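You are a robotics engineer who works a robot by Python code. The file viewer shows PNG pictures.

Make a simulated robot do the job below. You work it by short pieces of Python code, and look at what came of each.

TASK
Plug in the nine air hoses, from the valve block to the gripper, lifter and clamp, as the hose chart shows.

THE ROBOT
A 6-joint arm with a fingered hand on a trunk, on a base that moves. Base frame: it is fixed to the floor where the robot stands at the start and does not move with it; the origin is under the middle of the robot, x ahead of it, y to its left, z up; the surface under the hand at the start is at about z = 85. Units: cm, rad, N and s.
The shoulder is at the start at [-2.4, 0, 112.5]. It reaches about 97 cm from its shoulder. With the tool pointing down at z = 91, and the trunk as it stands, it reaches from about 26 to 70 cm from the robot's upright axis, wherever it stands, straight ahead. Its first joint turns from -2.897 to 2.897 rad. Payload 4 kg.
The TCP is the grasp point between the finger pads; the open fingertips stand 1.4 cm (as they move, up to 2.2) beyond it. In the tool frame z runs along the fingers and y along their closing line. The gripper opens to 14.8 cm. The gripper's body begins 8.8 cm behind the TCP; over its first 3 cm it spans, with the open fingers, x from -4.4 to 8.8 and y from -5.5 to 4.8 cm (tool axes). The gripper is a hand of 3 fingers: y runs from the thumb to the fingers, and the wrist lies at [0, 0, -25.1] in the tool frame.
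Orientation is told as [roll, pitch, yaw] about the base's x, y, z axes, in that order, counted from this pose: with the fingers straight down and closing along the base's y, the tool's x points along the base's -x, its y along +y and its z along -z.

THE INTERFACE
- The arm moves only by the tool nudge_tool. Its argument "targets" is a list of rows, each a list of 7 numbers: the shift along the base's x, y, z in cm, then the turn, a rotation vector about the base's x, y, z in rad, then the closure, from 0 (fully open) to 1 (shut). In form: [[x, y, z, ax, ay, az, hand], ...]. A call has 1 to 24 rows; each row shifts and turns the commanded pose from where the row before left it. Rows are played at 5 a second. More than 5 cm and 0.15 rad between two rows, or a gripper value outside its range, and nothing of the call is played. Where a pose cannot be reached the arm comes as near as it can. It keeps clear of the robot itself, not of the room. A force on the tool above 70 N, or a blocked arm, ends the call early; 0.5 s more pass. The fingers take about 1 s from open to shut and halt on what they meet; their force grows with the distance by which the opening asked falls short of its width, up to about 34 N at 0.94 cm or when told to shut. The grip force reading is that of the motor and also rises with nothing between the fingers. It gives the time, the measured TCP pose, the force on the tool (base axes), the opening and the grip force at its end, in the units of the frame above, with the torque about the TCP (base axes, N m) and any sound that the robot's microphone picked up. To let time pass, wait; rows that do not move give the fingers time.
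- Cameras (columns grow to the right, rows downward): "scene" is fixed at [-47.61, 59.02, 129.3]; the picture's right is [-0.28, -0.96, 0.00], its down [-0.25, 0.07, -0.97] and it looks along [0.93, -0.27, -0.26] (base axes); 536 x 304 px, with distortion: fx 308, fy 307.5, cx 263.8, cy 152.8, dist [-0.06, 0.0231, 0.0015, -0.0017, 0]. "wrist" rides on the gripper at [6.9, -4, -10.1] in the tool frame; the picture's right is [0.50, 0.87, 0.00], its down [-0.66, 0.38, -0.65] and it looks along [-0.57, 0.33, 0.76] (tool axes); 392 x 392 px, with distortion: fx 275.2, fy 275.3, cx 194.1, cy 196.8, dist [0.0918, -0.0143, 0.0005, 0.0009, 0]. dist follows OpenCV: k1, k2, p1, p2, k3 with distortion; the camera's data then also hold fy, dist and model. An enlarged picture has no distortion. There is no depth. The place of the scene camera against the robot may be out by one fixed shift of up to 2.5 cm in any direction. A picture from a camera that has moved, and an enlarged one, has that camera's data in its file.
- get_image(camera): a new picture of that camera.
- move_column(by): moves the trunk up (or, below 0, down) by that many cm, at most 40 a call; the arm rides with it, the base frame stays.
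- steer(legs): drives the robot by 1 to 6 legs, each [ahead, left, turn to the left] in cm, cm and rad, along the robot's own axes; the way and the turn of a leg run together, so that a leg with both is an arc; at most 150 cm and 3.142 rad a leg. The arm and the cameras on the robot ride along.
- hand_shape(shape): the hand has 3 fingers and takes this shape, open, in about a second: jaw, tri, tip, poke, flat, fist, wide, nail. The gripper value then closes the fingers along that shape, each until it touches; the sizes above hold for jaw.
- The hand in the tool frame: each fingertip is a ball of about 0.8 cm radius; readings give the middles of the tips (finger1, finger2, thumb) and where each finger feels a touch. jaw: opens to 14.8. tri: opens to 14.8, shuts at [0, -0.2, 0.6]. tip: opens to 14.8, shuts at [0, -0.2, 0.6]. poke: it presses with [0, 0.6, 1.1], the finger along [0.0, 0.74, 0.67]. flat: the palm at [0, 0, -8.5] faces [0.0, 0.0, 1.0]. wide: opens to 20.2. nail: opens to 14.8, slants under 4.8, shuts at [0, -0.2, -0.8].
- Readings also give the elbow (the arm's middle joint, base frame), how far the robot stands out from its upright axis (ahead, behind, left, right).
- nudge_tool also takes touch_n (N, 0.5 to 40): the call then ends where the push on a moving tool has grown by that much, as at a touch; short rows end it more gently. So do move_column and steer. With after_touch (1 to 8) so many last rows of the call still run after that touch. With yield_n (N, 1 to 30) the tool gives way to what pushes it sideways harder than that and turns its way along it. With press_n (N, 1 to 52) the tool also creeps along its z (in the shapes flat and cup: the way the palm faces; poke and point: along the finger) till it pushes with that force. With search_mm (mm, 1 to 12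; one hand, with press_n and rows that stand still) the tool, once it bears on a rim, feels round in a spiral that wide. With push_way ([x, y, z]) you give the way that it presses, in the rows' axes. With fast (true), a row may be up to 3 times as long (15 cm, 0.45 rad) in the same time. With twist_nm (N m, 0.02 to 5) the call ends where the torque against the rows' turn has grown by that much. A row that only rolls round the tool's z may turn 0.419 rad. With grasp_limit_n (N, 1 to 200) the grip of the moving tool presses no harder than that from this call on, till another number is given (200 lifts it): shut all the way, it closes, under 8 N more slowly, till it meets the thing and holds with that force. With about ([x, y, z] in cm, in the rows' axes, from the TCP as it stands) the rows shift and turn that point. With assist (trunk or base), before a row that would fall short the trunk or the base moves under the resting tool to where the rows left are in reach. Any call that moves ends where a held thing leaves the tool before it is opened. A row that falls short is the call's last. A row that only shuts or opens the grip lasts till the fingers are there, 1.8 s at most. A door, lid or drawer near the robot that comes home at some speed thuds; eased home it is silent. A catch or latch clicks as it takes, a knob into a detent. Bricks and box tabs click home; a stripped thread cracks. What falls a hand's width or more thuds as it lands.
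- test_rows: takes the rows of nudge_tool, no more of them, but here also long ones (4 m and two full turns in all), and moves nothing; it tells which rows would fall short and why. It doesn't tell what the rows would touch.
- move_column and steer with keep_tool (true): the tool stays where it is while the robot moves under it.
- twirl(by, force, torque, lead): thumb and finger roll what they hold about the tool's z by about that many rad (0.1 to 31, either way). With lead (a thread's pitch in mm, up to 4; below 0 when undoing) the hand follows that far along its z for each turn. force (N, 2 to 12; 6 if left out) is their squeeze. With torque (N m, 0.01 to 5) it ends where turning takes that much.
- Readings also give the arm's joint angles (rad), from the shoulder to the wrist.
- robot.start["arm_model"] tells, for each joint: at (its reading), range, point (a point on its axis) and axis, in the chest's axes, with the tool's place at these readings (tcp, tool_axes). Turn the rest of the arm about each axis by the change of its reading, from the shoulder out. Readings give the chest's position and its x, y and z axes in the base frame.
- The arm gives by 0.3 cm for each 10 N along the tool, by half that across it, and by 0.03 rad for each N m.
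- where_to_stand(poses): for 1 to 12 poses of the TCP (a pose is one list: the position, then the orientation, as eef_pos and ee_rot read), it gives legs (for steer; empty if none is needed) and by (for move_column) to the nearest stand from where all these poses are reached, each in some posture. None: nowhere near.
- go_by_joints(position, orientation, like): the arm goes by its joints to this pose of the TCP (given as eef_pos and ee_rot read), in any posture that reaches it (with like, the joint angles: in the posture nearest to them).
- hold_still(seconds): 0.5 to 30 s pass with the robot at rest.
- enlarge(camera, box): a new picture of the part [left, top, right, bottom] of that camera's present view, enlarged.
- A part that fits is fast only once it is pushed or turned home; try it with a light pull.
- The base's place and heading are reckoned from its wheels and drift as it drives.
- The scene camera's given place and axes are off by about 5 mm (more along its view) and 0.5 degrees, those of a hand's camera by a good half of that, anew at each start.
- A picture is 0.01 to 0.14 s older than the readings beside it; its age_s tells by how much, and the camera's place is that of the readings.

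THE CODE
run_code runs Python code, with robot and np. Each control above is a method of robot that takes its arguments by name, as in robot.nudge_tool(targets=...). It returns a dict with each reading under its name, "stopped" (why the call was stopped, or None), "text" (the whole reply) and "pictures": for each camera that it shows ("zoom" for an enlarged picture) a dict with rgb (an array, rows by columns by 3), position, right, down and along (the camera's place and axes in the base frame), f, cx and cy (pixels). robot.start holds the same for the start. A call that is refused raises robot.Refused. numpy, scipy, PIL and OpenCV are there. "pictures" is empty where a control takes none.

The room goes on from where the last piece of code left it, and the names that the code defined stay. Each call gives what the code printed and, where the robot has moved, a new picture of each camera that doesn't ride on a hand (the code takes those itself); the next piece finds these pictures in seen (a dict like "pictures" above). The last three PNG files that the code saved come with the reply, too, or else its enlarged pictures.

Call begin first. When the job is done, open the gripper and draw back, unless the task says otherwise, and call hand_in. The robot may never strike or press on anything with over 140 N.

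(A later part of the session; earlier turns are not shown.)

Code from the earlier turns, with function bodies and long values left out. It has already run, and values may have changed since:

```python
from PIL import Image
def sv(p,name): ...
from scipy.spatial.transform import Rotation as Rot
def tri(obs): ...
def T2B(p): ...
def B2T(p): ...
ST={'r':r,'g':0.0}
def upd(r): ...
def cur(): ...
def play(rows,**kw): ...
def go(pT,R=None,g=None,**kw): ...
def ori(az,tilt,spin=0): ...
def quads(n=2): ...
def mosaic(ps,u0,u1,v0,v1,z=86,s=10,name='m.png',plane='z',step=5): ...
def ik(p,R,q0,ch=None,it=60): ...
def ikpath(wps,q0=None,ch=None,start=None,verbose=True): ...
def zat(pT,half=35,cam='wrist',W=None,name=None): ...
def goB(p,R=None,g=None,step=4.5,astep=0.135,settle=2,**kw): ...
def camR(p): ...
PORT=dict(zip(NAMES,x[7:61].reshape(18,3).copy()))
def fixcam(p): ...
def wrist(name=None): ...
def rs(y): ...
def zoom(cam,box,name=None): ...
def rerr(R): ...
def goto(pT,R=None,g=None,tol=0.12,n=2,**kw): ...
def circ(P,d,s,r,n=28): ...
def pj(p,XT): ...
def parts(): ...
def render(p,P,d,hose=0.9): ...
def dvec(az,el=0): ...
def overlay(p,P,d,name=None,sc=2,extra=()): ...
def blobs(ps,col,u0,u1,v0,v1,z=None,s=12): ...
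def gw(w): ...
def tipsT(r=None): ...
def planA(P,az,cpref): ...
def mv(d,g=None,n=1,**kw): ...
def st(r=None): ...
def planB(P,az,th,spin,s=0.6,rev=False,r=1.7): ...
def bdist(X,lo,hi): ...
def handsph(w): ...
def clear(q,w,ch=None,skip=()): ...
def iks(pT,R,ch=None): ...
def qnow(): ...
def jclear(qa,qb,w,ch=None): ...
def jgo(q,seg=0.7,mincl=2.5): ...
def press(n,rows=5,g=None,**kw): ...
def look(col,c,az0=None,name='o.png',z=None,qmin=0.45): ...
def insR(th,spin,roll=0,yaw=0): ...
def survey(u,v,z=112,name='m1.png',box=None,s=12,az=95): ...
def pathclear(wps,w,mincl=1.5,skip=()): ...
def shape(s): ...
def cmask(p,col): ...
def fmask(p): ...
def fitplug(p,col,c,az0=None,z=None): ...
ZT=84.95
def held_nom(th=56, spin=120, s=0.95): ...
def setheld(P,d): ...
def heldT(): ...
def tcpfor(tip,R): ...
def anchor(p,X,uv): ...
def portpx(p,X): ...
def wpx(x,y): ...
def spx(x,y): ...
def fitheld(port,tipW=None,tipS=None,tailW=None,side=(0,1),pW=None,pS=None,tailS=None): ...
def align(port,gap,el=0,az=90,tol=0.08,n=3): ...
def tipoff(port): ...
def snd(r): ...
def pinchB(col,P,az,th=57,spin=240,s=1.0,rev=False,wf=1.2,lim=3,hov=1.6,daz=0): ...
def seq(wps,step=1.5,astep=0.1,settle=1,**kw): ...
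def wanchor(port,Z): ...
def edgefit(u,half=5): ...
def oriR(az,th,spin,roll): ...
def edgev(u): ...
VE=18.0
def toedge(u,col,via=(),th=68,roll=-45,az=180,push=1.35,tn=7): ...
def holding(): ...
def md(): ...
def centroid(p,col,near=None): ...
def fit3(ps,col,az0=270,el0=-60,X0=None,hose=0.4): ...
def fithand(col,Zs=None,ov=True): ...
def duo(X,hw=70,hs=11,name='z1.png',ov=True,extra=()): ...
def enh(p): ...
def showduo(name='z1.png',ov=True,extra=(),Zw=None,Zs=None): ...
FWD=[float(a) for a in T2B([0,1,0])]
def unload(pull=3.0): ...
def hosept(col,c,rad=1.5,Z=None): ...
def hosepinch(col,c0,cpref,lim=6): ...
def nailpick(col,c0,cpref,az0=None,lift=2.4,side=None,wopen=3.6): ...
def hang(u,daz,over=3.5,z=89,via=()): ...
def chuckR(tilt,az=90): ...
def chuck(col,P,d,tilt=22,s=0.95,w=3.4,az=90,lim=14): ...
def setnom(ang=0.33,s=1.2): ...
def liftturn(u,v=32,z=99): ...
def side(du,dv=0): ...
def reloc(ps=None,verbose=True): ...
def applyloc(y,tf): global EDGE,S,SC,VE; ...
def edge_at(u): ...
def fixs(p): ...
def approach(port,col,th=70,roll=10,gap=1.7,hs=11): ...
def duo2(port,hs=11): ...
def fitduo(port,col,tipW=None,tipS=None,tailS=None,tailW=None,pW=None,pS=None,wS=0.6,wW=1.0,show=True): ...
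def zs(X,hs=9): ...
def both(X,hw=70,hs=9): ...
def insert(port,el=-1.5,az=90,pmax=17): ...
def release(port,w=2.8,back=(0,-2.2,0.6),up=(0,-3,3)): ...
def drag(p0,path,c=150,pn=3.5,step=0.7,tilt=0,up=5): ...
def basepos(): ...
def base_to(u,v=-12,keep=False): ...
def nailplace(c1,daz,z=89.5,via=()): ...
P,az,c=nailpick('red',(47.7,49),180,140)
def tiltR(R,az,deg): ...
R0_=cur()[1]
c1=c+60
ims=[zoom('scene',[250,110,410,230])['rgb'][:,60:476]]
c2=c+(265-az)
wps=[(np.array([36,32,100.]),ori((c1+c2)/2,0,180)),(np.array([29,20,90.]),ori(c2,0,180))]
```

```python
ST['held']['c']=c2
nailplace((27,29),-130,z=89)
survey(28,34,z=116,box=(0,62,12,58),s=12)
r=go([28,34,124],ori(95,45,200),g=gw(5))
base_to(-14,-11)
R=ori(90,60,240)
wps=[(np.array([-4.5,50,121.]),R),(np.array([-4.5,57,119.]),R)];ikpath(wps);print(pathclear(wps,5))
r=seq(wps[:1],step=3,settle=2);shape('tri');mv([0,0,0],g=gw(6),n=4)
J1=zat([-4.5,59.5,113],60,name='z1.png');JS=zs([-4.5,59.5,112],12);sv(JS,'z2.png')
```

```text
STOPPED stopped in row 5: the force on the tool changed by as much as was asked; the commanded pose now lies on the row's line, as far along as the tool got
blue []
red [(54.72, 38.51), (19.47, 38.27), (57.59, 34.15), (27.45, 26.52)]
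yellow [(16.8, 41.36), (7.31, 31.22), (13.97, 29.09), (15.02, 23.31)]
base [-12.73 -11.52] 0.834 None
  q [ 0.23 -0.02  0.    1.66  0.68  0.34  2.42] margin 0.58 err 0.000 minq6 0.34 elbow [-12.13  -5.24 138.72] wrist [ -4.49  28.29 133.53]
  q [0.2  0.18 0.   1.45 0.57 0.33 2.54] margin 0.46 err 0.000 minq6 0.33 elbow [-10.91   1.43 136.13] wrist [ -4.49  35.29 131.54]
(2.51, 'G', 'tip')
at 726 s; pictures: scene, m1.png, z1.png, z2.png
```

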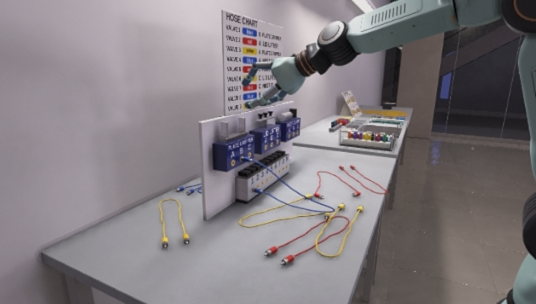

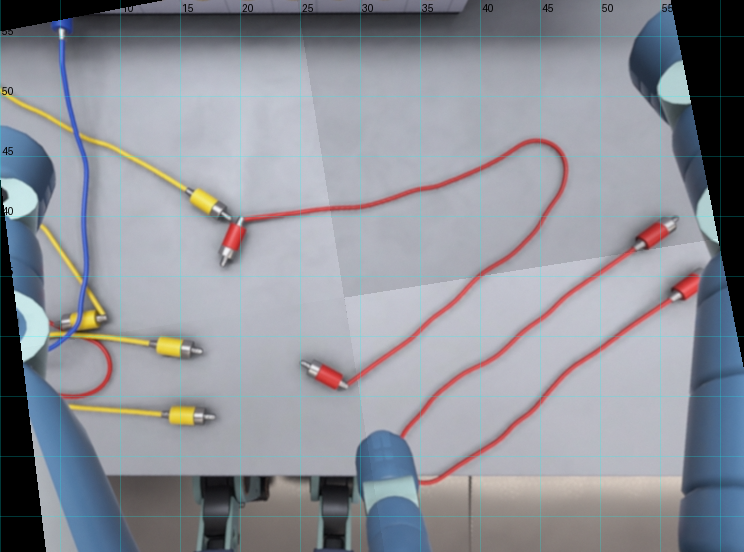

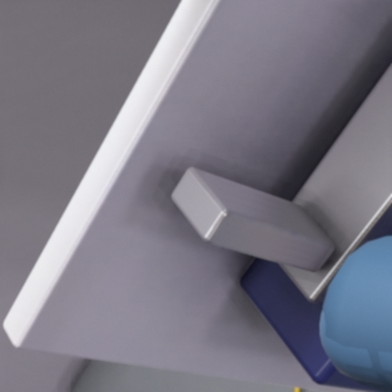

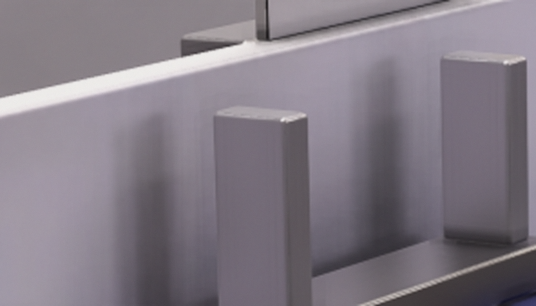

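```python
r=goto([-2,44,112],ori(92,72,235),g=gw(8),tol=1)
y,tf,n=reloc();applyloc(y*[1,1,0,1],lambda yy,X,tf=tf: tf(yy,X))
JS=zs([-4.5,59.5,112],12);sv(JS,'z2.png');J2=zat([-4.5,59.5,113],60,name='z1.png')
cw=[(192,167),(171,195),(208,239),(229,211)];cs=[(238,105),(214,112),(287,121),(308,114)]
for a,b in zip(cw,cs):
    X,e=tri([(J1,*a),(JS,*b)]);print(B2T(X),e,pj(J2,B2T(X)))
print(PORT['GA'],VE)
```

```text
reloc n 3 shift [ 0.05 -0.47  0.13] rot deg 0.14 rms 0.07
[ -4.3   60.54 112.99] [array([-10. ,  -2.9]), array([8.1, 8.7])] [[199.01 156.42]]
[ -5.2   60.6  112.98] [array([-8.3, -2.4]), array([6.8, 7.5])] [[183.57 186.3 ]]
[ -5.15  58.67 112.93] [array([-8.4, -2.4]), array([7. , 7.1])] [[192.77 224.03]]
[ -4.29  58.66 112.94] [array([-10.1,  -3. ]), array([8.3, 8.2])] [[208.33 193.89]]
[ -4.56  56.67 101.37] 17.537057248566754
at 728 s; pictures: scene, z2.png, z1.png
```

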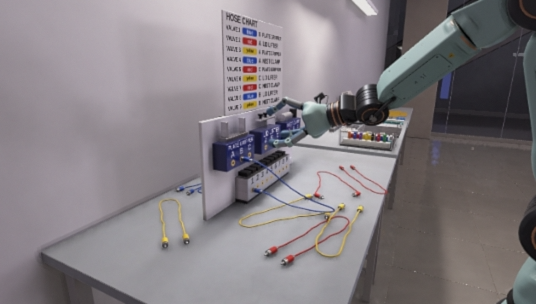

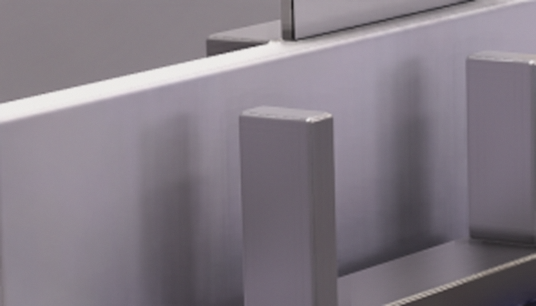

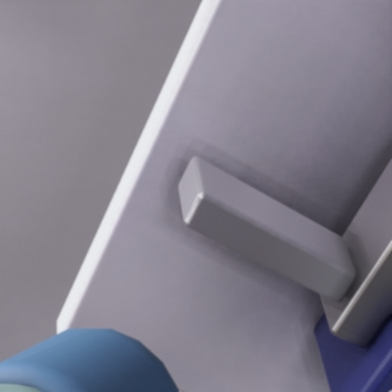

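```python
cs=[(263,106),(239,112),(312,121),(334,115)];c2w=[(194,156),(178,186),(187,226),(204,195)];JC=[]
for a,b,c_ in zip(cw,cs,c2w):
    X,e=tri([(J1,*a),(JS,*b),(J2,*c_)]);X2,e2=tri([(J1,*a),(J2,*c_)]);print(B2T(X),e,B2T(X2));JC.append(B2T(X))
JAW=np.mean(JC,0);JREL=JAW-PORT['GA'];print(JAW,JREL)
for a,b in (((15,345),(62,333)),): print('panel top corner',B2T(tri([(J1,*a),(J2,*b)])[0]))
```

```text
[ -4.16  60.12 113.16] [array([-4. ,  0.4]), array([2.1, 0.7]), array([2.6, 0. ])] [ -4.06  59.86 113.29]
[ -5.06  60.17 113.17] [array([-2.9,  0.9]), array([ 1.2, -0.2]), array([ 2.7, -0.1])] [ -4.97  59.97 113.28]
[ -5.02  58.26 113.11] [array([-2.7,  2. ]), array([ 0.8, -0.4]), array([ 2.7, -1.3])] [ -4.96  58.12 113.19]
[ -4.15  58.24 113.1 ] [array([-3.2,  1.2]), array([1.5, 0.4]), array([ 2.3, -0.8])] [ -4.08  58.08 113.19]
[ -4.6   59.19 113.14] [-0.04  2.52 11.77]
panel top corner [-11.47  61.62 113.87]
at 728 s; pictures: none, as the robot has not moved
```

```python
JREL=np.array([-4.57,59.1,113.2])-PORT['GA']
def jawseat(col,th=64,via=(),lim=1.5):
    J=PORT['GA']+JREL+[0,-0.55,0];R=ori(90,th,240);m=np.array(ST['r']['fingertips'])[:2].mean(0)
    X=J+[0,0,1.45]-B2T(R@m);X0=B2T(cur()[0])
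    wps=[(X0+[0,0,2.0],cur()[1])]+list(via)+[(X+[0,-5,2],R),(X+[0,0,0.8],R),(X,R)];pathclear(wps[:-2],2,mincl=1)
    r=seq(wps,step=3,astep=0.12,settle=1);st()
    if not holding(): raise Exception('lost on the way')
    e=J-tipsT()[:2].mean(0);e[2]=0;print('err',e)
    if np.linalg.norm(e)>0.12: mv(e)
    ST['J']=J;ST['ims'].append(both(J+[0,0,0.7],hw=66,hs=8))
def jmid(): return tipsT()[:2].mean(0)-ST['J']
wps=[(np.array([10,38,112.]),ori(110,60,240)),(np.array([26,26,97.]),ori(150,57,240))];pathclear(wps,6)
r=seq(wps,step=4,astep=0.13)
P,az=look('red',(27.4,26.3),150,z=85.68,name=None,qmin=0.3) if False else (np.array([28.3,25.8,85.7]),152)
P,az=pinchB('red',P,az,s=1.05);t0=ST['r']['t']
r=mv([0,0,1.0],n=2);st()
Image.fromarray(np.hstack(ST['ims'])).save('z1.png')
```

```text
plug red [28.33 25.83 85.65] az 154.4 q 0.72
STOPPED stopped in row 5: the force on the tool changed by as much as was asked; the commanded pose now lies on the row's line, as far along as the tool got
touch z [85.83 85.89 88.67] [[2.33, 1.82, 1.09], [-2.22, 1.75, 1.08], None]
tips z [85.81 85.92 88.01] [[1.8, 1.48, 0.97], [-1.84, 1.5, 1.06], None]
T [27.36 26.32 86.52] F [ 0.35 -0.15  1.79] w 1.47 ff 3.0 tips [[1.36, 0.52, 0.46], [-1.35, 0.47, 0.51], [-0.03, -1.15, 0.47]] touch [[0.9, 0.77, 0.69], [-1.08, 0.66, 0.59], None] | None []
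tips z [85.83 85.85 87.23] s 1.2289095471917464
T [27.56 26.4  87.31] F [ 0.41 -0.44 -0.1 ] w 1.45 ff 3.4 tips [[1.44, 0.49, 0.52], [-1.39, 0.55, 0.48], [-0.03, -1.15, 0.47]] touch [[0.65, 0.5, 0.6], [-0.83, 0.55, 0.51], None] | None []
at 744 s; pictures: scene, z1.png
```

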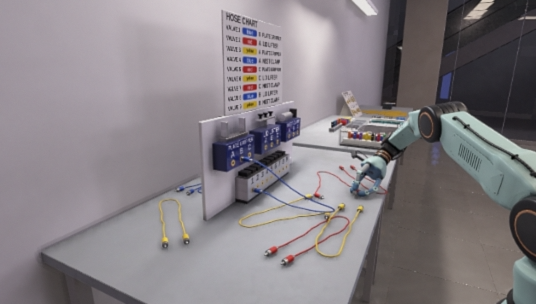

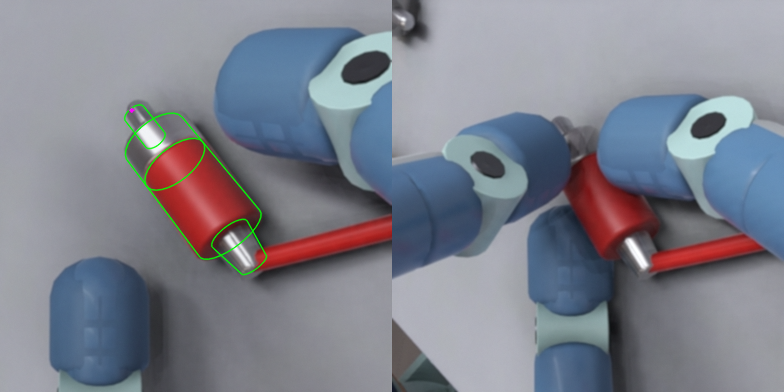

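```python
ST['ims']=[]
jawseat('red',via=[(np.array([15,38,108.]),ori(115,60,240))]);print(jmid(),ST['r']['t']-t0)
r=mv([0,0,-0.45],n=2,g=1.0,grasp_limit_n=1.5);st();print(jmid())
for k in range(6):
    r=play([list(T2B([0,0,-0.25]))+[0,0,0,1.0]]+[[0,0,0,0,0,0,1.0]]*2);st();print(jmid())
    if not holding() or B2T(r['mean force'])[2]>7 or r['touch'][2] is not None: break
ST['ims'].append(both(ST['J']+[0,0,0.7],hw=66,hs=8));Image.fromarray(np.hstack(ST['ims'])).save('z1.png')
```

```text
T [ -4.73  58.21 115.41] F [-0.04  0.92 -0.6 ] w 1.45 ff 2.6 tips [[1.34, 0.61, 0.51], [-1.39, 0.55, 0.48], [-0.03, -1.15, 0.47]] touch [[0.76, 0.64, 0.56], [-0.66, 0.66, 0.6], None] | None []
err [0.19 0.14 0.  ]
[0.05 0.08 1.6 ] 6.2000000000000455
T [ -4.48  58.42 115.14] F [ 0.48 -0.51  0.1 ] w 1.41 ff 1.5 tips [[1.44, 0.68, 0.6], [-1.33, 0.71, 0.58], [0.0, -1.43, 0.5]] touch [[0.77, 0.69, 0.59], [-0.68, 0.79, 0.61], None] | None []
[0.15 0.11 1.06]
T [ -4.52  58.49 114.83] F [0.45 0.22 1.97] w 1.42 ff 1.2 tips [[1.4, 0.71, 0.48], [-1.33, 0.71, 0.58], [0.0, -1.43, 0.5]] touch [[0.61, 0.56, 0.54], [-0.71, 0.57, 0.55], None] | None []
[0.08 0.12 0.76]
T [ -4.49  58.38 114.71] F [0.02 0.37 0.18] w 1.42 ff 1.8 tips [[1.4, 0.71, 0.48], [-1.33, 0.71, 0.58], [0.0, -1.43, 0.5]] touch [[0.62, 0.52, 0.61], [-0.6, 0.64, 0.52], None] | None []
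[0.11 0.   0.64]
T [ -4.56  58.57 114.43] F [ 0.33 -0.06  0.92] w 1.46 ff 1.1 tips [[1.31, 0.69, 0.6], [-1.48, 0.69, 0.49], [-0.02, -1.36, 0.57]] touch [[0.7, 0.59, 0.48], [-0.65, 0.52, 0.49], [-0.02, -0.84, 0.79]] | None []
[-0.07  0.21  0.37]
at 752 s; pictures: scene, z1.png
```

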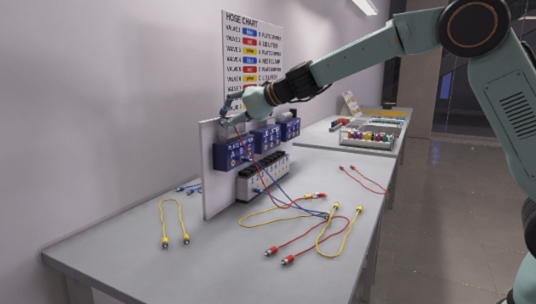

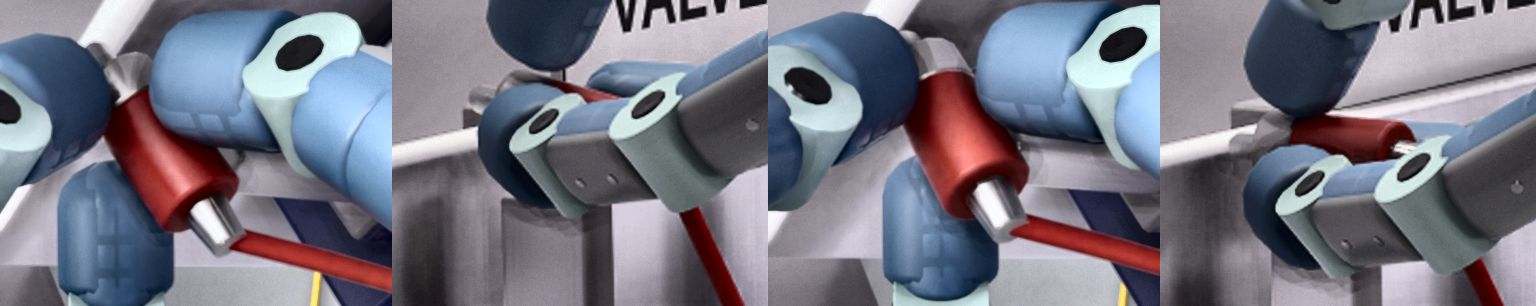

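```python
r=play([list(T2B([0,0,-0.2]))+[0,0,0,1.0]]+[[0,0,0,0,0,0,1.0]]*2);st();print(jmid())
r=mv([0,0,0],n=3,grasp_limit_n=5);r=mv([0,0,0.3],n=3,grasp_limit_n=14);r=mv([0,-1,1.5],n=3);st()
setnom(0.38,1.15)
R=insR(68,240,20)
wps=[(np.array([2,48,116.]),ori(92,64,240)),(np.array([20,44,104.]),R),(np.array([20,47,92.]),R)];ikpath(wps+[(tcpfor(PORT['V2']-[0,1.7,0],R),R)]);pathclear(wps,1.5)
r=seq(wps,step=2.5,astep=0.1);st()
Z=zoom('scene',[210,130,370,250],'z1.png')
```

```text
T [ -4.58  58.48 114.25] F [ 0.1  -0.17  2.5 ] w 1.47 ff 1.2 tips [[1.32, 0.6, 0.58], [-1.39, 0.74, 0.61], [0.03, -1.48, 0.59]] touch [[0.61, 0.49, 0.49], [-0.62, 0.39, 0.56], [0.0, -0.9, 0.8]] | None []
[-0.05  0.17  0.19]
T [ -4.54  57.47 115.84] F [-0.12  0.57 -0.8 ] w 1.33 ff 13.9 tips [[1.19, 0.53, 0.52], [-1.22, 0.49, 0.43], [0.02, -1.31, 0.47]] touch [[0.63, 0.37, 0.4], [-0.81, 0.37, 0.45], [-0.02, -0.8, 0.69]] | None []
  q [0.43 0.02 0.   1.83 1.54 0.43 1.48] margin 0.73 err 0.000 minq6 0.24 elbow [-11.    -4.26 138.58] wrist [  2.79  25.48 126.99]
  q [0.83 0.41 0.   1.76 1.79 0.96 1.31] margin 0.71 err 0.000 minq6 0.24 elbow [  0.65   3.18 132.6 ] wrist [ 23.21  20.75 112.82]
  q [0.76 0.65 0.   1.71 1.98 0.97 1.06] margin 0.71 err 0.000 minq6 0.24 elbow [  4.8    8.46 126.04] wrist [ 23.21  23.75 100.82]
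  q [0.55 0.65 0.   1.77 2.22 0.88 0.92] margin 0.64 err 0.000 minq6 0.24 elbow [  0.53  11.58 125.46] wrist [13.86 28.87 98.39]
Traceback (most recent call last):
  File "code102", line 6, in <module>
    wps=[(np.array([2,48,116.]),ori(92,64,240)),(np.array([20,44,104.]),R),(np.array([20,47,92.]),R)];ikpath(wps+[(tcpfor(PORT['V2']-[0,1.7,0],R),R)]);pathclear(wps,1.5)
                                                                                                                                                       ~~~~~~~~~^^^^^^^^^
  File "code45", line 11, in pathclear
    if worst[0]<mincl or mm<0.03 or me>0.01: raise Exception('path: %s margin %.2f err %.3f q %s'%(worst,mm,me,q))
                                             ^^^^^^^^^^^^^^^^^^^^^^^^^^^^^^^^^^^^^^^^^^^^^^^^^^^^^^^^^^^^^^^^^^^^^
Exception: path: (0.25, 'G', 'tip') margin 0.71 err 0.000 q [0.76 0.65 0.   1.71 1.98 0.97 1.06]
at 756 s; pictures: scene
```

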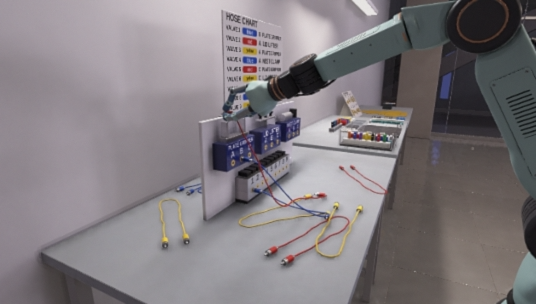

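```python
r=mv([0,-4,1.5],n=3);pathclear(wps,1.5)
r=seq(wps,step=2.5,astep=0.1);st()
Z=zoom('scene',[210,130,370,250],'z1.png')
approach('V2','red',th=68,roll=20)
```

```text
T [20.16 46.73 92.01] F [ 0.58  0.4  -0.1 ] w 1.35 ff 13.7 tips [[1.19, 0.53, 0.52], [-1.22, 0.49, 0.43], [0.03, -1.15, 0.48]] touch [[0.72, 0.33, 0.41], [-0.66, 0.41, 0.36], [0.02, -0.71, 0.64]] | None []
(2.64, 'valve', 'tip')
T [10.51 52.19 89.51] F [ 0.36 -0.01 -0.36] w 1.21 ff 13.7 tips [[1.19, 0.53, 0.52], [-1.22, 0.49, 0.43], [0.03, -1.15, 0.48]] touch [[0.65, 0.38, 0.48], [-0.68, 0.39, 0.52], [-0.09, -0.7, 0.7]] | None []
tip-port [ 0.02 -1.81  0.06] az 86.7 el -2.4 res [] offW [ 0.04  0.01 -0.06] s [1.34 1.11 1.82] dist [1.37 1.14 1.19] tool d [ 0.07 -0.36  0.93]
at 763 s; pictures: scene, z1.png, z2.png
```

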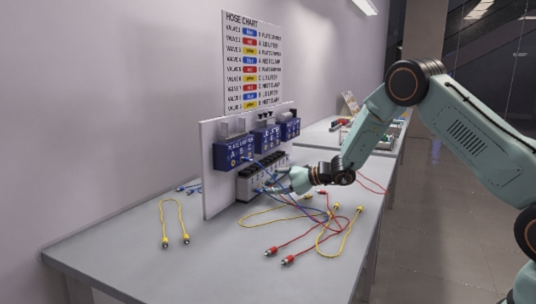

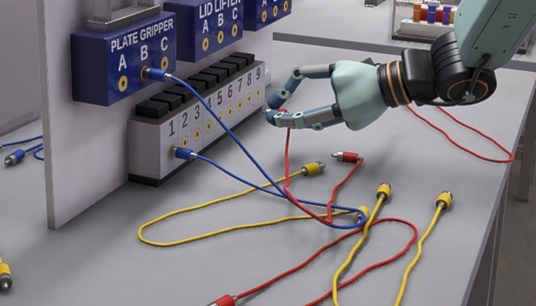

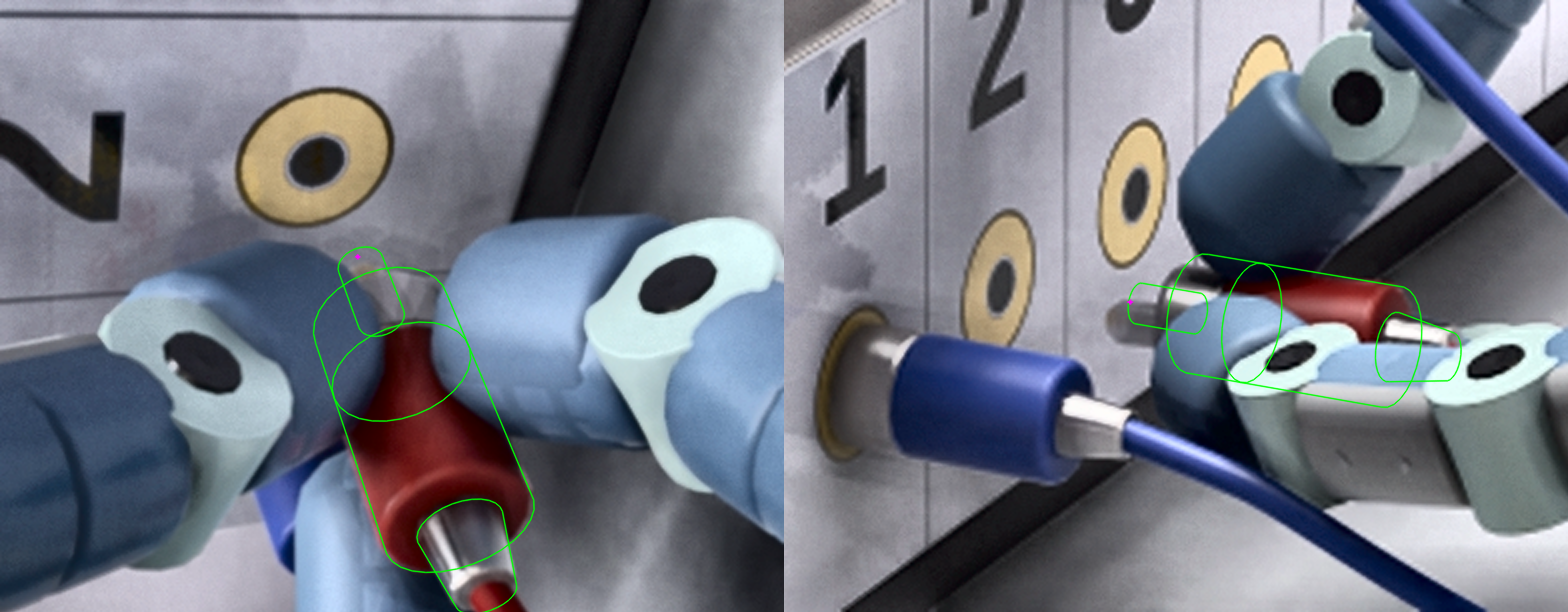

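```python
fitduo('V2','red',tipS=(1106,322),tipW=(350,263),tailW=(487,592),tailS=(1458,347),wS=0.2,wW=0.6,show=False)
if insert('V2'): release('V2',w=2.5)
```

```text
tip-port [-0.3  -1.74 -0.06] az 91.9 el -4.1 res [ 2.02  2.84 -0.69 -1.47  2.43 -1.24 -2.43  0.9 ] offW [ 0.04  0.01 -0.06] s [1.18 1.13 1.66] dist [1.43 1.05 1.3 ] tool d [-0.01 -0.3   0.95]
tip-port [-0.07 -0.47  0.01] [ 0.    1.   -0.03]
contact [-0.08  0.25 -0.03] F [ 1.44 -5.43  2.4 ] []
10 [-0.05  0.36  0.02] F [ 1.69 -7.8   3.18] w 1.3 [] None
14 [-0.04  0.39  0.04] F [  2.1  -13.16   3.13] w 1.22 [] None
14 [-0.03  0.39  0.04] F [  1.99 -14.03   3.1 ] w 1.22 [] None
17 [-0.1   0.52  0.23] F [  2.25 -16.27   2.99] w 1.2 [] None
17 [-0.08  0.53  0.23] F [  2.5  -16.79   3.27] w 1.2 [] None
at 778 s; pictures: scene, z1.png
```

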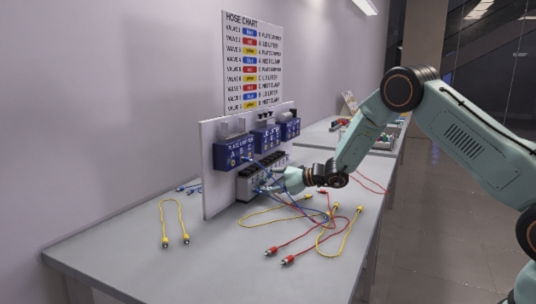

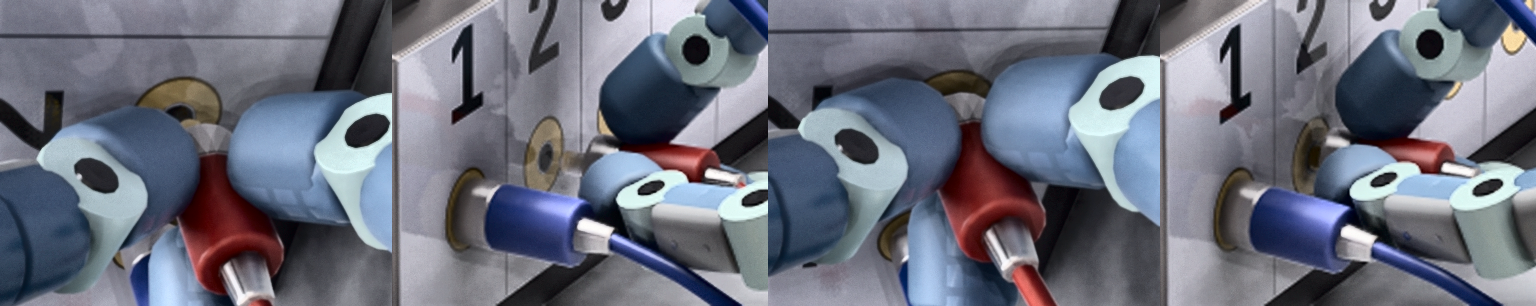

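```python
st()
r=mv([0,-0.6,0],n=3);r=mv([0,0,0],n=3);st();print(tipoff('V2'))
duo2('V2',9);showduo('z1.png',ov=False)
```

```text
T [10.65 54.43 89.67] F [  2.5  -16.79   3.27] w 1.2 ff 21.9 tips [[1.19, 0.53, 0.52], [-1.09, 0.6, 0.44], [0.08, -0.96, 0.48]] touch [[0.76, 0.41, 0.49], [-0.68, 0.52, 0.51], [0.03, -0.49, 0.48]] | None []
T [10.61 54.37 89.62] F [ 4.33 -4.93  2.83] w 1.2 ff 22.5 tips [[1.19, 0.53, 0.52], [-1.09, 0.6, 0.44], [0.08, -0.96, 0.48]] touch [[0.81, 0.37, 0.47], [-0.72, 0.41, 0.45], [-0.08, -0.65, 0.6]] | None []
[-0.11  0.48  0.19]
at 780 s; pictures: scene, z1.png
```

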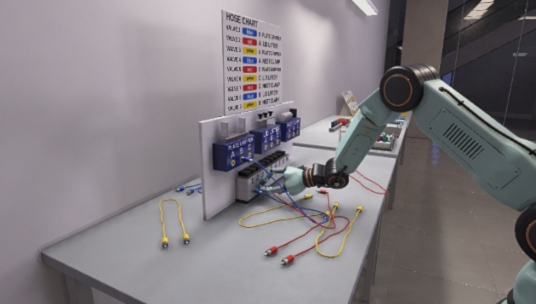

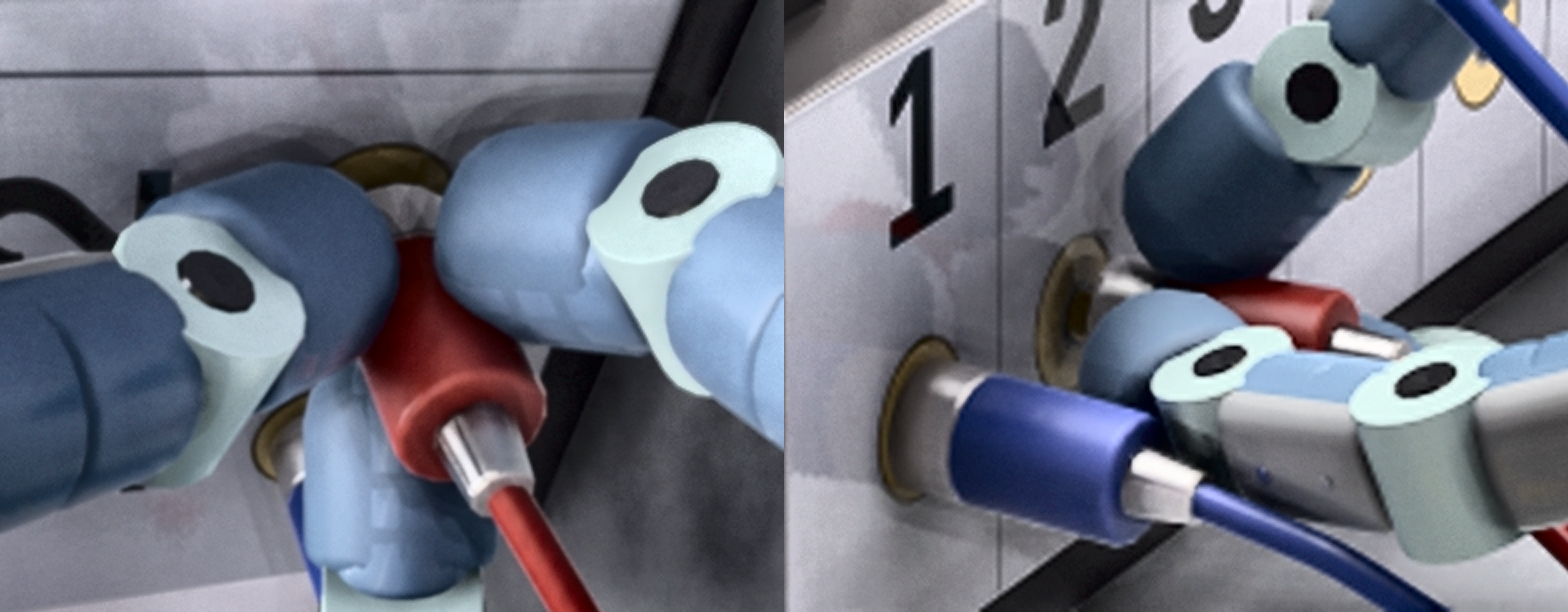

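```python
def rollabout(deg):
    P,d=heldT();Rr=Rot.from_rotvec(T2B(d)*np.radians(deg)).as_matrix();p,R=cur();p1=T2B(P)+Rr@(p-T2B(P))
    q=ik(p1,Rr@R,qnow())[0];c=clear(q,1.5,skip=('tip',));print('clear',c)
    if c[0]<0.3 and c[1]=='table': raise Exception('table')
    return goB(p1,Rr@R,step=0.3,astep=0.04,settle=3)
def nullside(n=4,thr=1.2):
    for k in range(n):
        F=B2T(ST['r'].get('mean force',ST['r']['force']));F[1]=0
        if np.linalg.norm(F)<thr: break
        d=np.clip(F*0.045,-0.2,0.2);r=play([list(T2B(d))+[0,0,0,ST['g']]]+[[0,0,0,0,0,0,ST['g']]]*3);print(' null',B2T(r['mean force']))
def pushhome(port,pns=(10,14,14,17,17)):
    for pn in pns:
        r=play([[0,0,0,0,0,0,1.0]]*8,press_n=pn,push_way=FWD,grasp_limit_n=22)
        print(pn,tipoff(port),'F',B2T(r['mean force']),'w',r['gripper_width'],snd(r),r['stopped'])
        if any('snap' in s for s in snd(r)): return True
        if not holding(): break
        nullside(2,2.0)
    return False
r=rollabout(14);st();nullside()
ok=pushhome('V2');Image.fromarray(both(PORT['V2']+[0,-1.3,0])).save('z1.png')
```

```text
clear (0.51, 'table', 'pip')
T [10.71 54.25 89.36] F [ 1.7  -3.41  2.27] w 1.2 ff 22.7 tips [[1.19, 0.53, 0.52], [-1.09, 0.6, 0.44], [0.08, -0.96, 0.48]] touch [[0.74, 0.39, 0.54], [-0.66, 0.5, 0.51], [0.04, -0.58, 0.6]] | None []
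 null [-0.5  -2.67  0.95]
10 [ 0.14  0.58 -0.03] F [ 0.16 -8.51  1.69] w 1.23 [] None
14 [-0.14  0.99 -0.02] F [ -0.26 -10.96   2.18] w 1.23 ['heard: snap'] None
at 787 s; pictures: scene, z1.png
```

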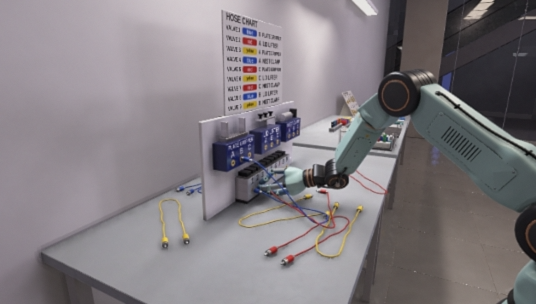

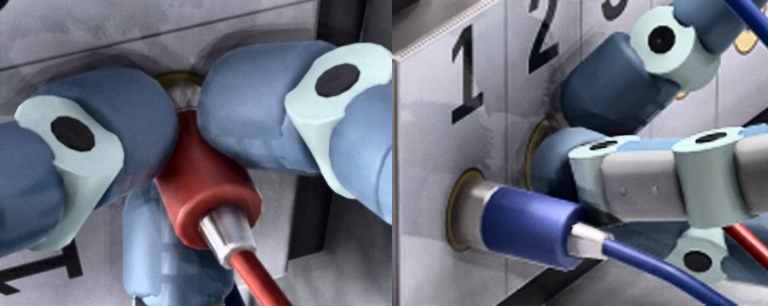

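```python
release('V2',w=2.4,back=(0.3,-2.2,0.8),up=(1.5,-3,3))
r=mv([6,-4,12],n=5,touch_n=5);st()
survey(18,34,z=118,box=(-20,55,12,60),s=12)
```

```text
pull [1.09 2.3  0.63] [-0.14  0.88  0.11]
T [11.01 54.69 89.51] F [ 3.77 -1.41  1.3 ] w 2.44 ff 0.0 tips [[1.73, 0.77, 0.51], [-1.55, 0.9, 0.48], [0.06, -1.57, 0.44]] touch [None, [-3.2, 2.28, -0.18], None] | None []
T [ 18.49  45.51 105.19] F [-0.14  0.15  0.  ] w 2.37 ff 0.1 tips [[1.68, 0.96, 0.63], [-1.65, 1.05, 0.68], [-0.01, -1.93, 0.6]] touch None | None []
blue []
red [(24.37, 37.56)]
yellow [(17.14, 41.04), (7.04, 31.16), (14.35, 30.38), (15.42, 23.16)]
at 805 s; pictures: scene, z2.png, m1.png
```

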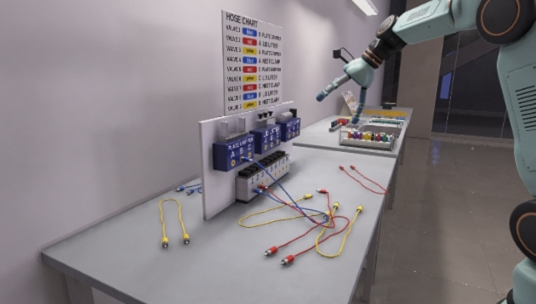

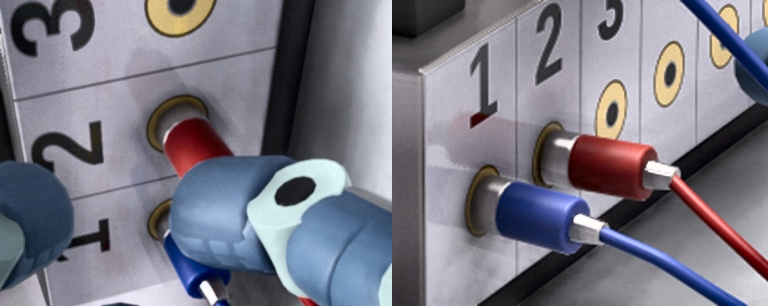

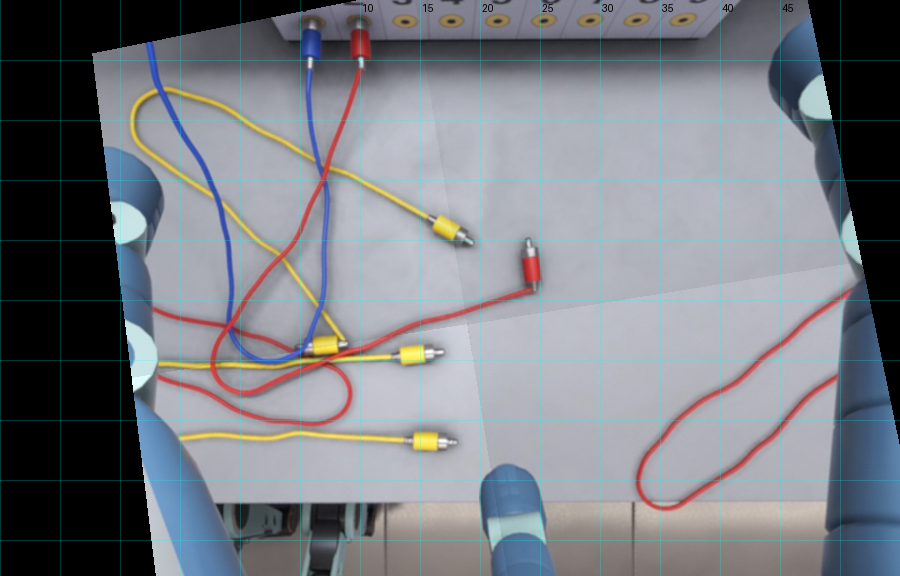

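```python
def seat():
    r=mv([0,0,-0.45],n=2,g=1.0,grasp_limit_n=1.5)
    for k in range(8):
        r=play([list(T2B([0,0,-0.22]))+[0,0,0,1.0]]+[[0,0,0,0,0,0,1.0]]*2);m=jmid();Fz=B2T(r['mean force'])[2]
        if not holding() or Fz>6 or m[2]<0.28: break
    st();print('mid',jmid())
    if not holding(): raise Exception('lost on the seat')
    r=mv([0,0,0],n=3,grasp_limit_n=5);r=mv([0,0,0.3],n=3,grasp_limit_n=14);r=mv([0,-1,1.5],n=3);st()
    ST['ims'].append(both(B2T(cur()[0]),hw=66,hs=8));Image.fromarray(np.hstack(ST['ims'])).save('z1.png')
    if not holding() or any(t is None for t in r['touch']): raise Exception('not seated')
    setnom(0.33,1.15);r=mv([0,-4,1.5],n=3)
def topinch(col,c0,az0,s=1.05,daz=0):
    P=np.array([c0[0],c0[1],85.7])-dvec(az0);X,R=planB(P,az0,57,240,s=s,r=1.5)
    wps=[(X-dvec(az0)*2+[0,0,9],R),(X+[0,0,3],R)];pathclear(wps,8,mincl=0.8);shape('tri');mv([0,0,0],g=gw(4.6),n=3);seq(wps,step=4,astep=0.13)
    P,az=pinchB(col,P,az0,s=s,daz=daz);r=mv([0,0,1.0],n=2);st()
    Image.fromarray(np.hstack(ST['ims'])).save('z1.png')
    if not holding(): raise Exception('pinch failed')
    ST['ims']=ST['ims'][1:]
topinch('red',(24.4,37.3),93)
jawseat('red',via=[(np.array([18,40,108.]),ori(95,60,240))]);seat()
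R=insR(70,240,10);wps=[(np.array([12,47,116.]),ori(92,66,240)),(np.array([20,46,104.]),R)];pathclear(wps,1.5);r=seq(wps,step=2.5,astep=0.1)
approach('LA','red',th=70,roll=10)
```

```text
plug red [24.35 36.62 85.65] az 95.6 q 0.69
STOPPED stopped in row 4: the force on the tool changed by as much as was asked; the commanded pose now lies on the row's line, as far along as the tool got
touch z [85.84 85.88 88.6 ] None
tips z [85.82 85.88 88.17] [[1.77, 1.61, 1.09], None, None]
T [24.12 37.39 86.67] F [-0.34 -1.31  3.39] w 1.43 ff 2.8 tips [[1.31, 0.46, 0.5], [-1.42, 0.5, 0.5], [-0.05, -1.12, 0.44]] touch [[0.87, 0.51, 0.54], [-0.82, 0.45, 0.67], None] | None []
tips z [86.   85.99 87.36] s 0.9374764572463005
T [24.23 37.4  87.35] F [ 0.27 -0.43  0.  ] w 1.42 ff 2.9 tips [[1.37, 0.61, 0.55], [-1.42, 0.59, 0.62], [-0.05, -1.12, 0.44]] touch [[0.86, 0.67, 0.49], [-0.86, 0.57, 0.6], None] | None []
T [ -4.45  58.29 115.53] F [ 0.43  0.27 -0.5 ] w 1.42 ff 2.7 tips [[1.32, 0.62, 0.49], [-1.42, 0.59, 0.62], [-0.05, -1.12, 0.44]] touch [[0.67, 0.69, 0.51], [-0.83, 0.58, 0.72], None] | None []
err [-0.08  0.03  0.  ]
T [ -4.55  58.25 114.22] F [ 0.62 -0.11  3.58] w 1.48 ff 1.5 tips [[1.33, 0.63, 0.51], [-1.32, 0.75, 0.65], [-0.09, -1.48, 0.64]] touch [[0.69, 0.43, 0.33], [-0.74, 0.35, 0.46], [-0.08, -0.93, 0.75]] | None []
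mid [ 0.03 -0.07  0.15]
T [ -4.61  57.58 116.08] F [ 0.19 -0.64 -0.1 ] w 1.42 ff 14.0 tips [[1.18, 0.36, 0.52], [-1.12, 0.49, 0.53], [0.01, -1.3, 0.5]] touch [[0.7, 0.28, 0.38], [-0.83, 0.34, 0.39], [0.02, -0.79, 0.65]] | None []
Traceback (most recent call last):
  File "code108", line 21, in <module>
    jawseat('red',via=[(np.array([18,40,108.]),ori(95,60,240))]);seat()
                                                                 ~~~~^^
  File "code108", line 10, in seat
    ST['ims'].append(both(B2T(cur()[0]),hw=66,hs=8));Image.fromarray(np.hstack(ST['ims'])).save('z1.png')
                                                                     ~~~~~~~~~^^^^^^^^^^^
ValueError: all the input array dimensions except for the concatenation axis must match exactly, but along dimension 0, the array at index 0 has size 392 and the array at index 1 has size 306
at 834 s; pictures: scene, z1.png
```

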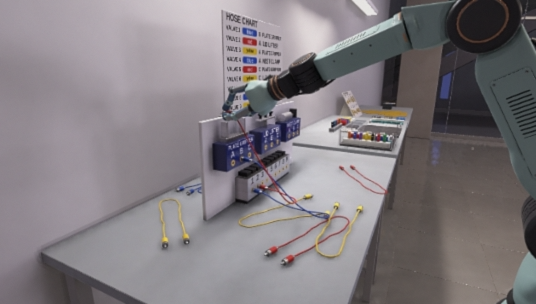

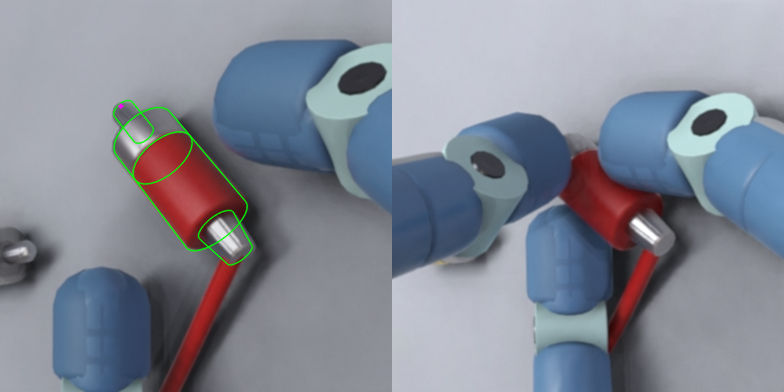

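```python
def hs_(ims,name='z1.png'):
    h=min(i.shape[0] for i in ims);Image.fromarray(np.hstack([np.asarray(i)[(i.shape[0]-h)//2:(i.shape[0]-h)//2+h] for i in ims]).astype(np.uint8)).save(name)
def seat():
    r=mv([0,0,-0.45],n=2,g=1.0,grasp_limit_n=1.5)
    for k in range(8):
        r=play([list(T2B([0,0,-0.22]))+[0,0,0,1.0]]+[[0,0,0,0,0,0,1.0]]*2);m=jmid();Fz=B2T(r['mean force'])[2]
        if not holding() or Fz>6 or m[2]<0.28: break
    print('seat mid',jmid(),'Fz %.1f'%Fz)
    if not holding(): hs_(ST['ims']);raise Exception('lost on the seat')
    r=mv([0,0,0],n=3,grasp_limit_n=5);r=mv([0,0,0.3],n=3,grasp_limit_n=14);r=mv([0,-1,1.5],n=3);st()
    if not holding() or any(t is None for t in r['touch']): hs_(ST['ims']+[both(B2T(cur()[0]),hw=66,hs=8)]);raise Exception('not seated')
    setnom(0.33,1.15);r=mv([0,-4,1.5],n=3)
setnom(0.33,1.15);r=mv([0,-4,1.5],n=3)
R=insR(70,240,10);wps=[(np.array([12,47,116.]),ori(92,66,240)),(np.array([20,46,104.]),R)];pathclear(wps,1.5);r=seq(wps,step=2.5,astep=0.1)
def approach(port,col,th=70,roll=10,gap=1.7,hs=10):
    R=insR(th,240,roll);wps=[(tcpfor(PORT[port]-[-0.8,gap+3,-0.5],R),R),(tcpfor(PORT[port]-[0,gap,0],R),R)]
    print(pathclear(wps,1.5,mincl=0.8));r=seq(wps,step=2,astep=0.08,settle=3);st()
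    if not holding(): raise Exception('lost')
    duo2(port,hs);showduo('z2.png',ov=False)
approach('LA','red',th=70,roll=10)
```

```text
STOPPED stopped in row 12: the held thing left the tool; the commanded pose is now the measured one
(2.72, 'L', 'tip')
T [ 16.44  52.26 102.21] F [0.01 0.46 0.27] w 0.0 ff 14.3 tips [[0.54, 0.48, 0.73], [-0.56, 0.4, 0.67], [-0.02, -0.58, 0.57]] touch None | None []
Traceback (most recent call last):
  File "code109", line 21, in <module>
    approach('LA','red',th=70,roll=10)
    ~~~~~~~~^^^^^^^^^^^^^^^^^^^^^^^^^^
  File "code109", line 19, in approach
    if not holding(): raise Exception('lost')
                      ^^^^^^^^^^^^^^^^^^^^^^^
Exception: lost
at 840 s; pictures: scene
```

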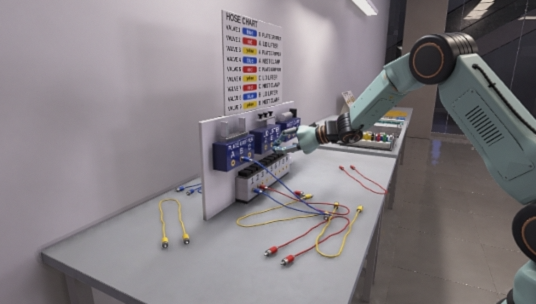

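```python
r=mv([3,-8,8],n=5,g=gw(3))
Z=zoom('scene',[220,140,360,240],'z1.png')
survey(20,34,z=118,box=(-20,55,12,60),s=12)
```

```text
blue []
red [(18.81, 45.09)]
yellow [(17.1, 40.98), (6.49, 31.21), (14.35, 30.25), (15.35, 23.11)]
at 844 s; pictures: scene, z1.png, m1.png
```

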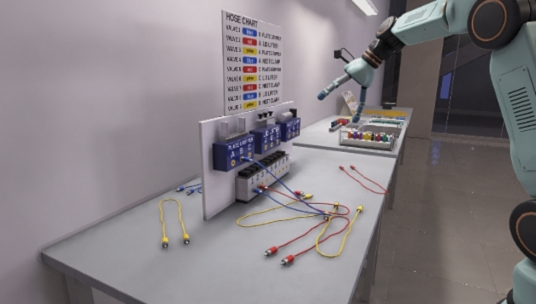

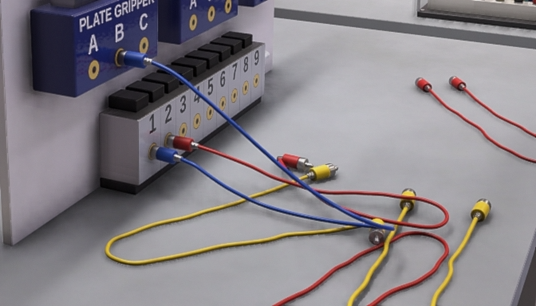

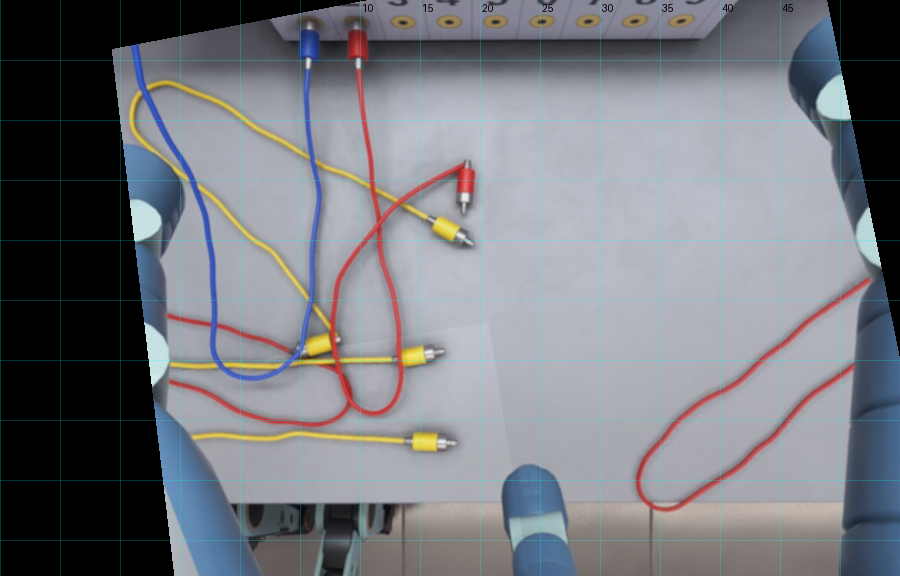

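```python
def sweep(p0,path,c=150,h=0.45,step=0.8,up=5):
    R=ori(c,0,180);X=np.array([p0[0],p0[1],ZT+1.5+h]);pathclear([(X+[0,0,8],R),(X,R)],0.5)
    go(X+[0,0,8],R,g=gw(0.5),grasp_limit_n=5);goto(X+[0,0,1.3],R,tol=0.2);r=go(X,R,step=0.3,touch_n=3)
    r=seq([(np.array([b[0],b[1],B2T(cur()[0])[2]]),R) for b in path],step=step,touch_n=6);mv([0,0,up],n=3)
go([22,42,104],ori(100,15,180),g=gw(0.5))
sweep((15.9,44.6),[(27,44.6)],c=60)
r=go([27,40,97],ori(110,20,180),g=gw(10));W=wrist();mosaic([W]+quads(),12,40,32,54,z=85.7,s=22,name='m1.png');print(blobs(quads(),'red',12,40,32,52))
```

```text
[(np.float64(29.25), np.float64(44.5))]
at 858 s; pictures: scene, m1.png
```

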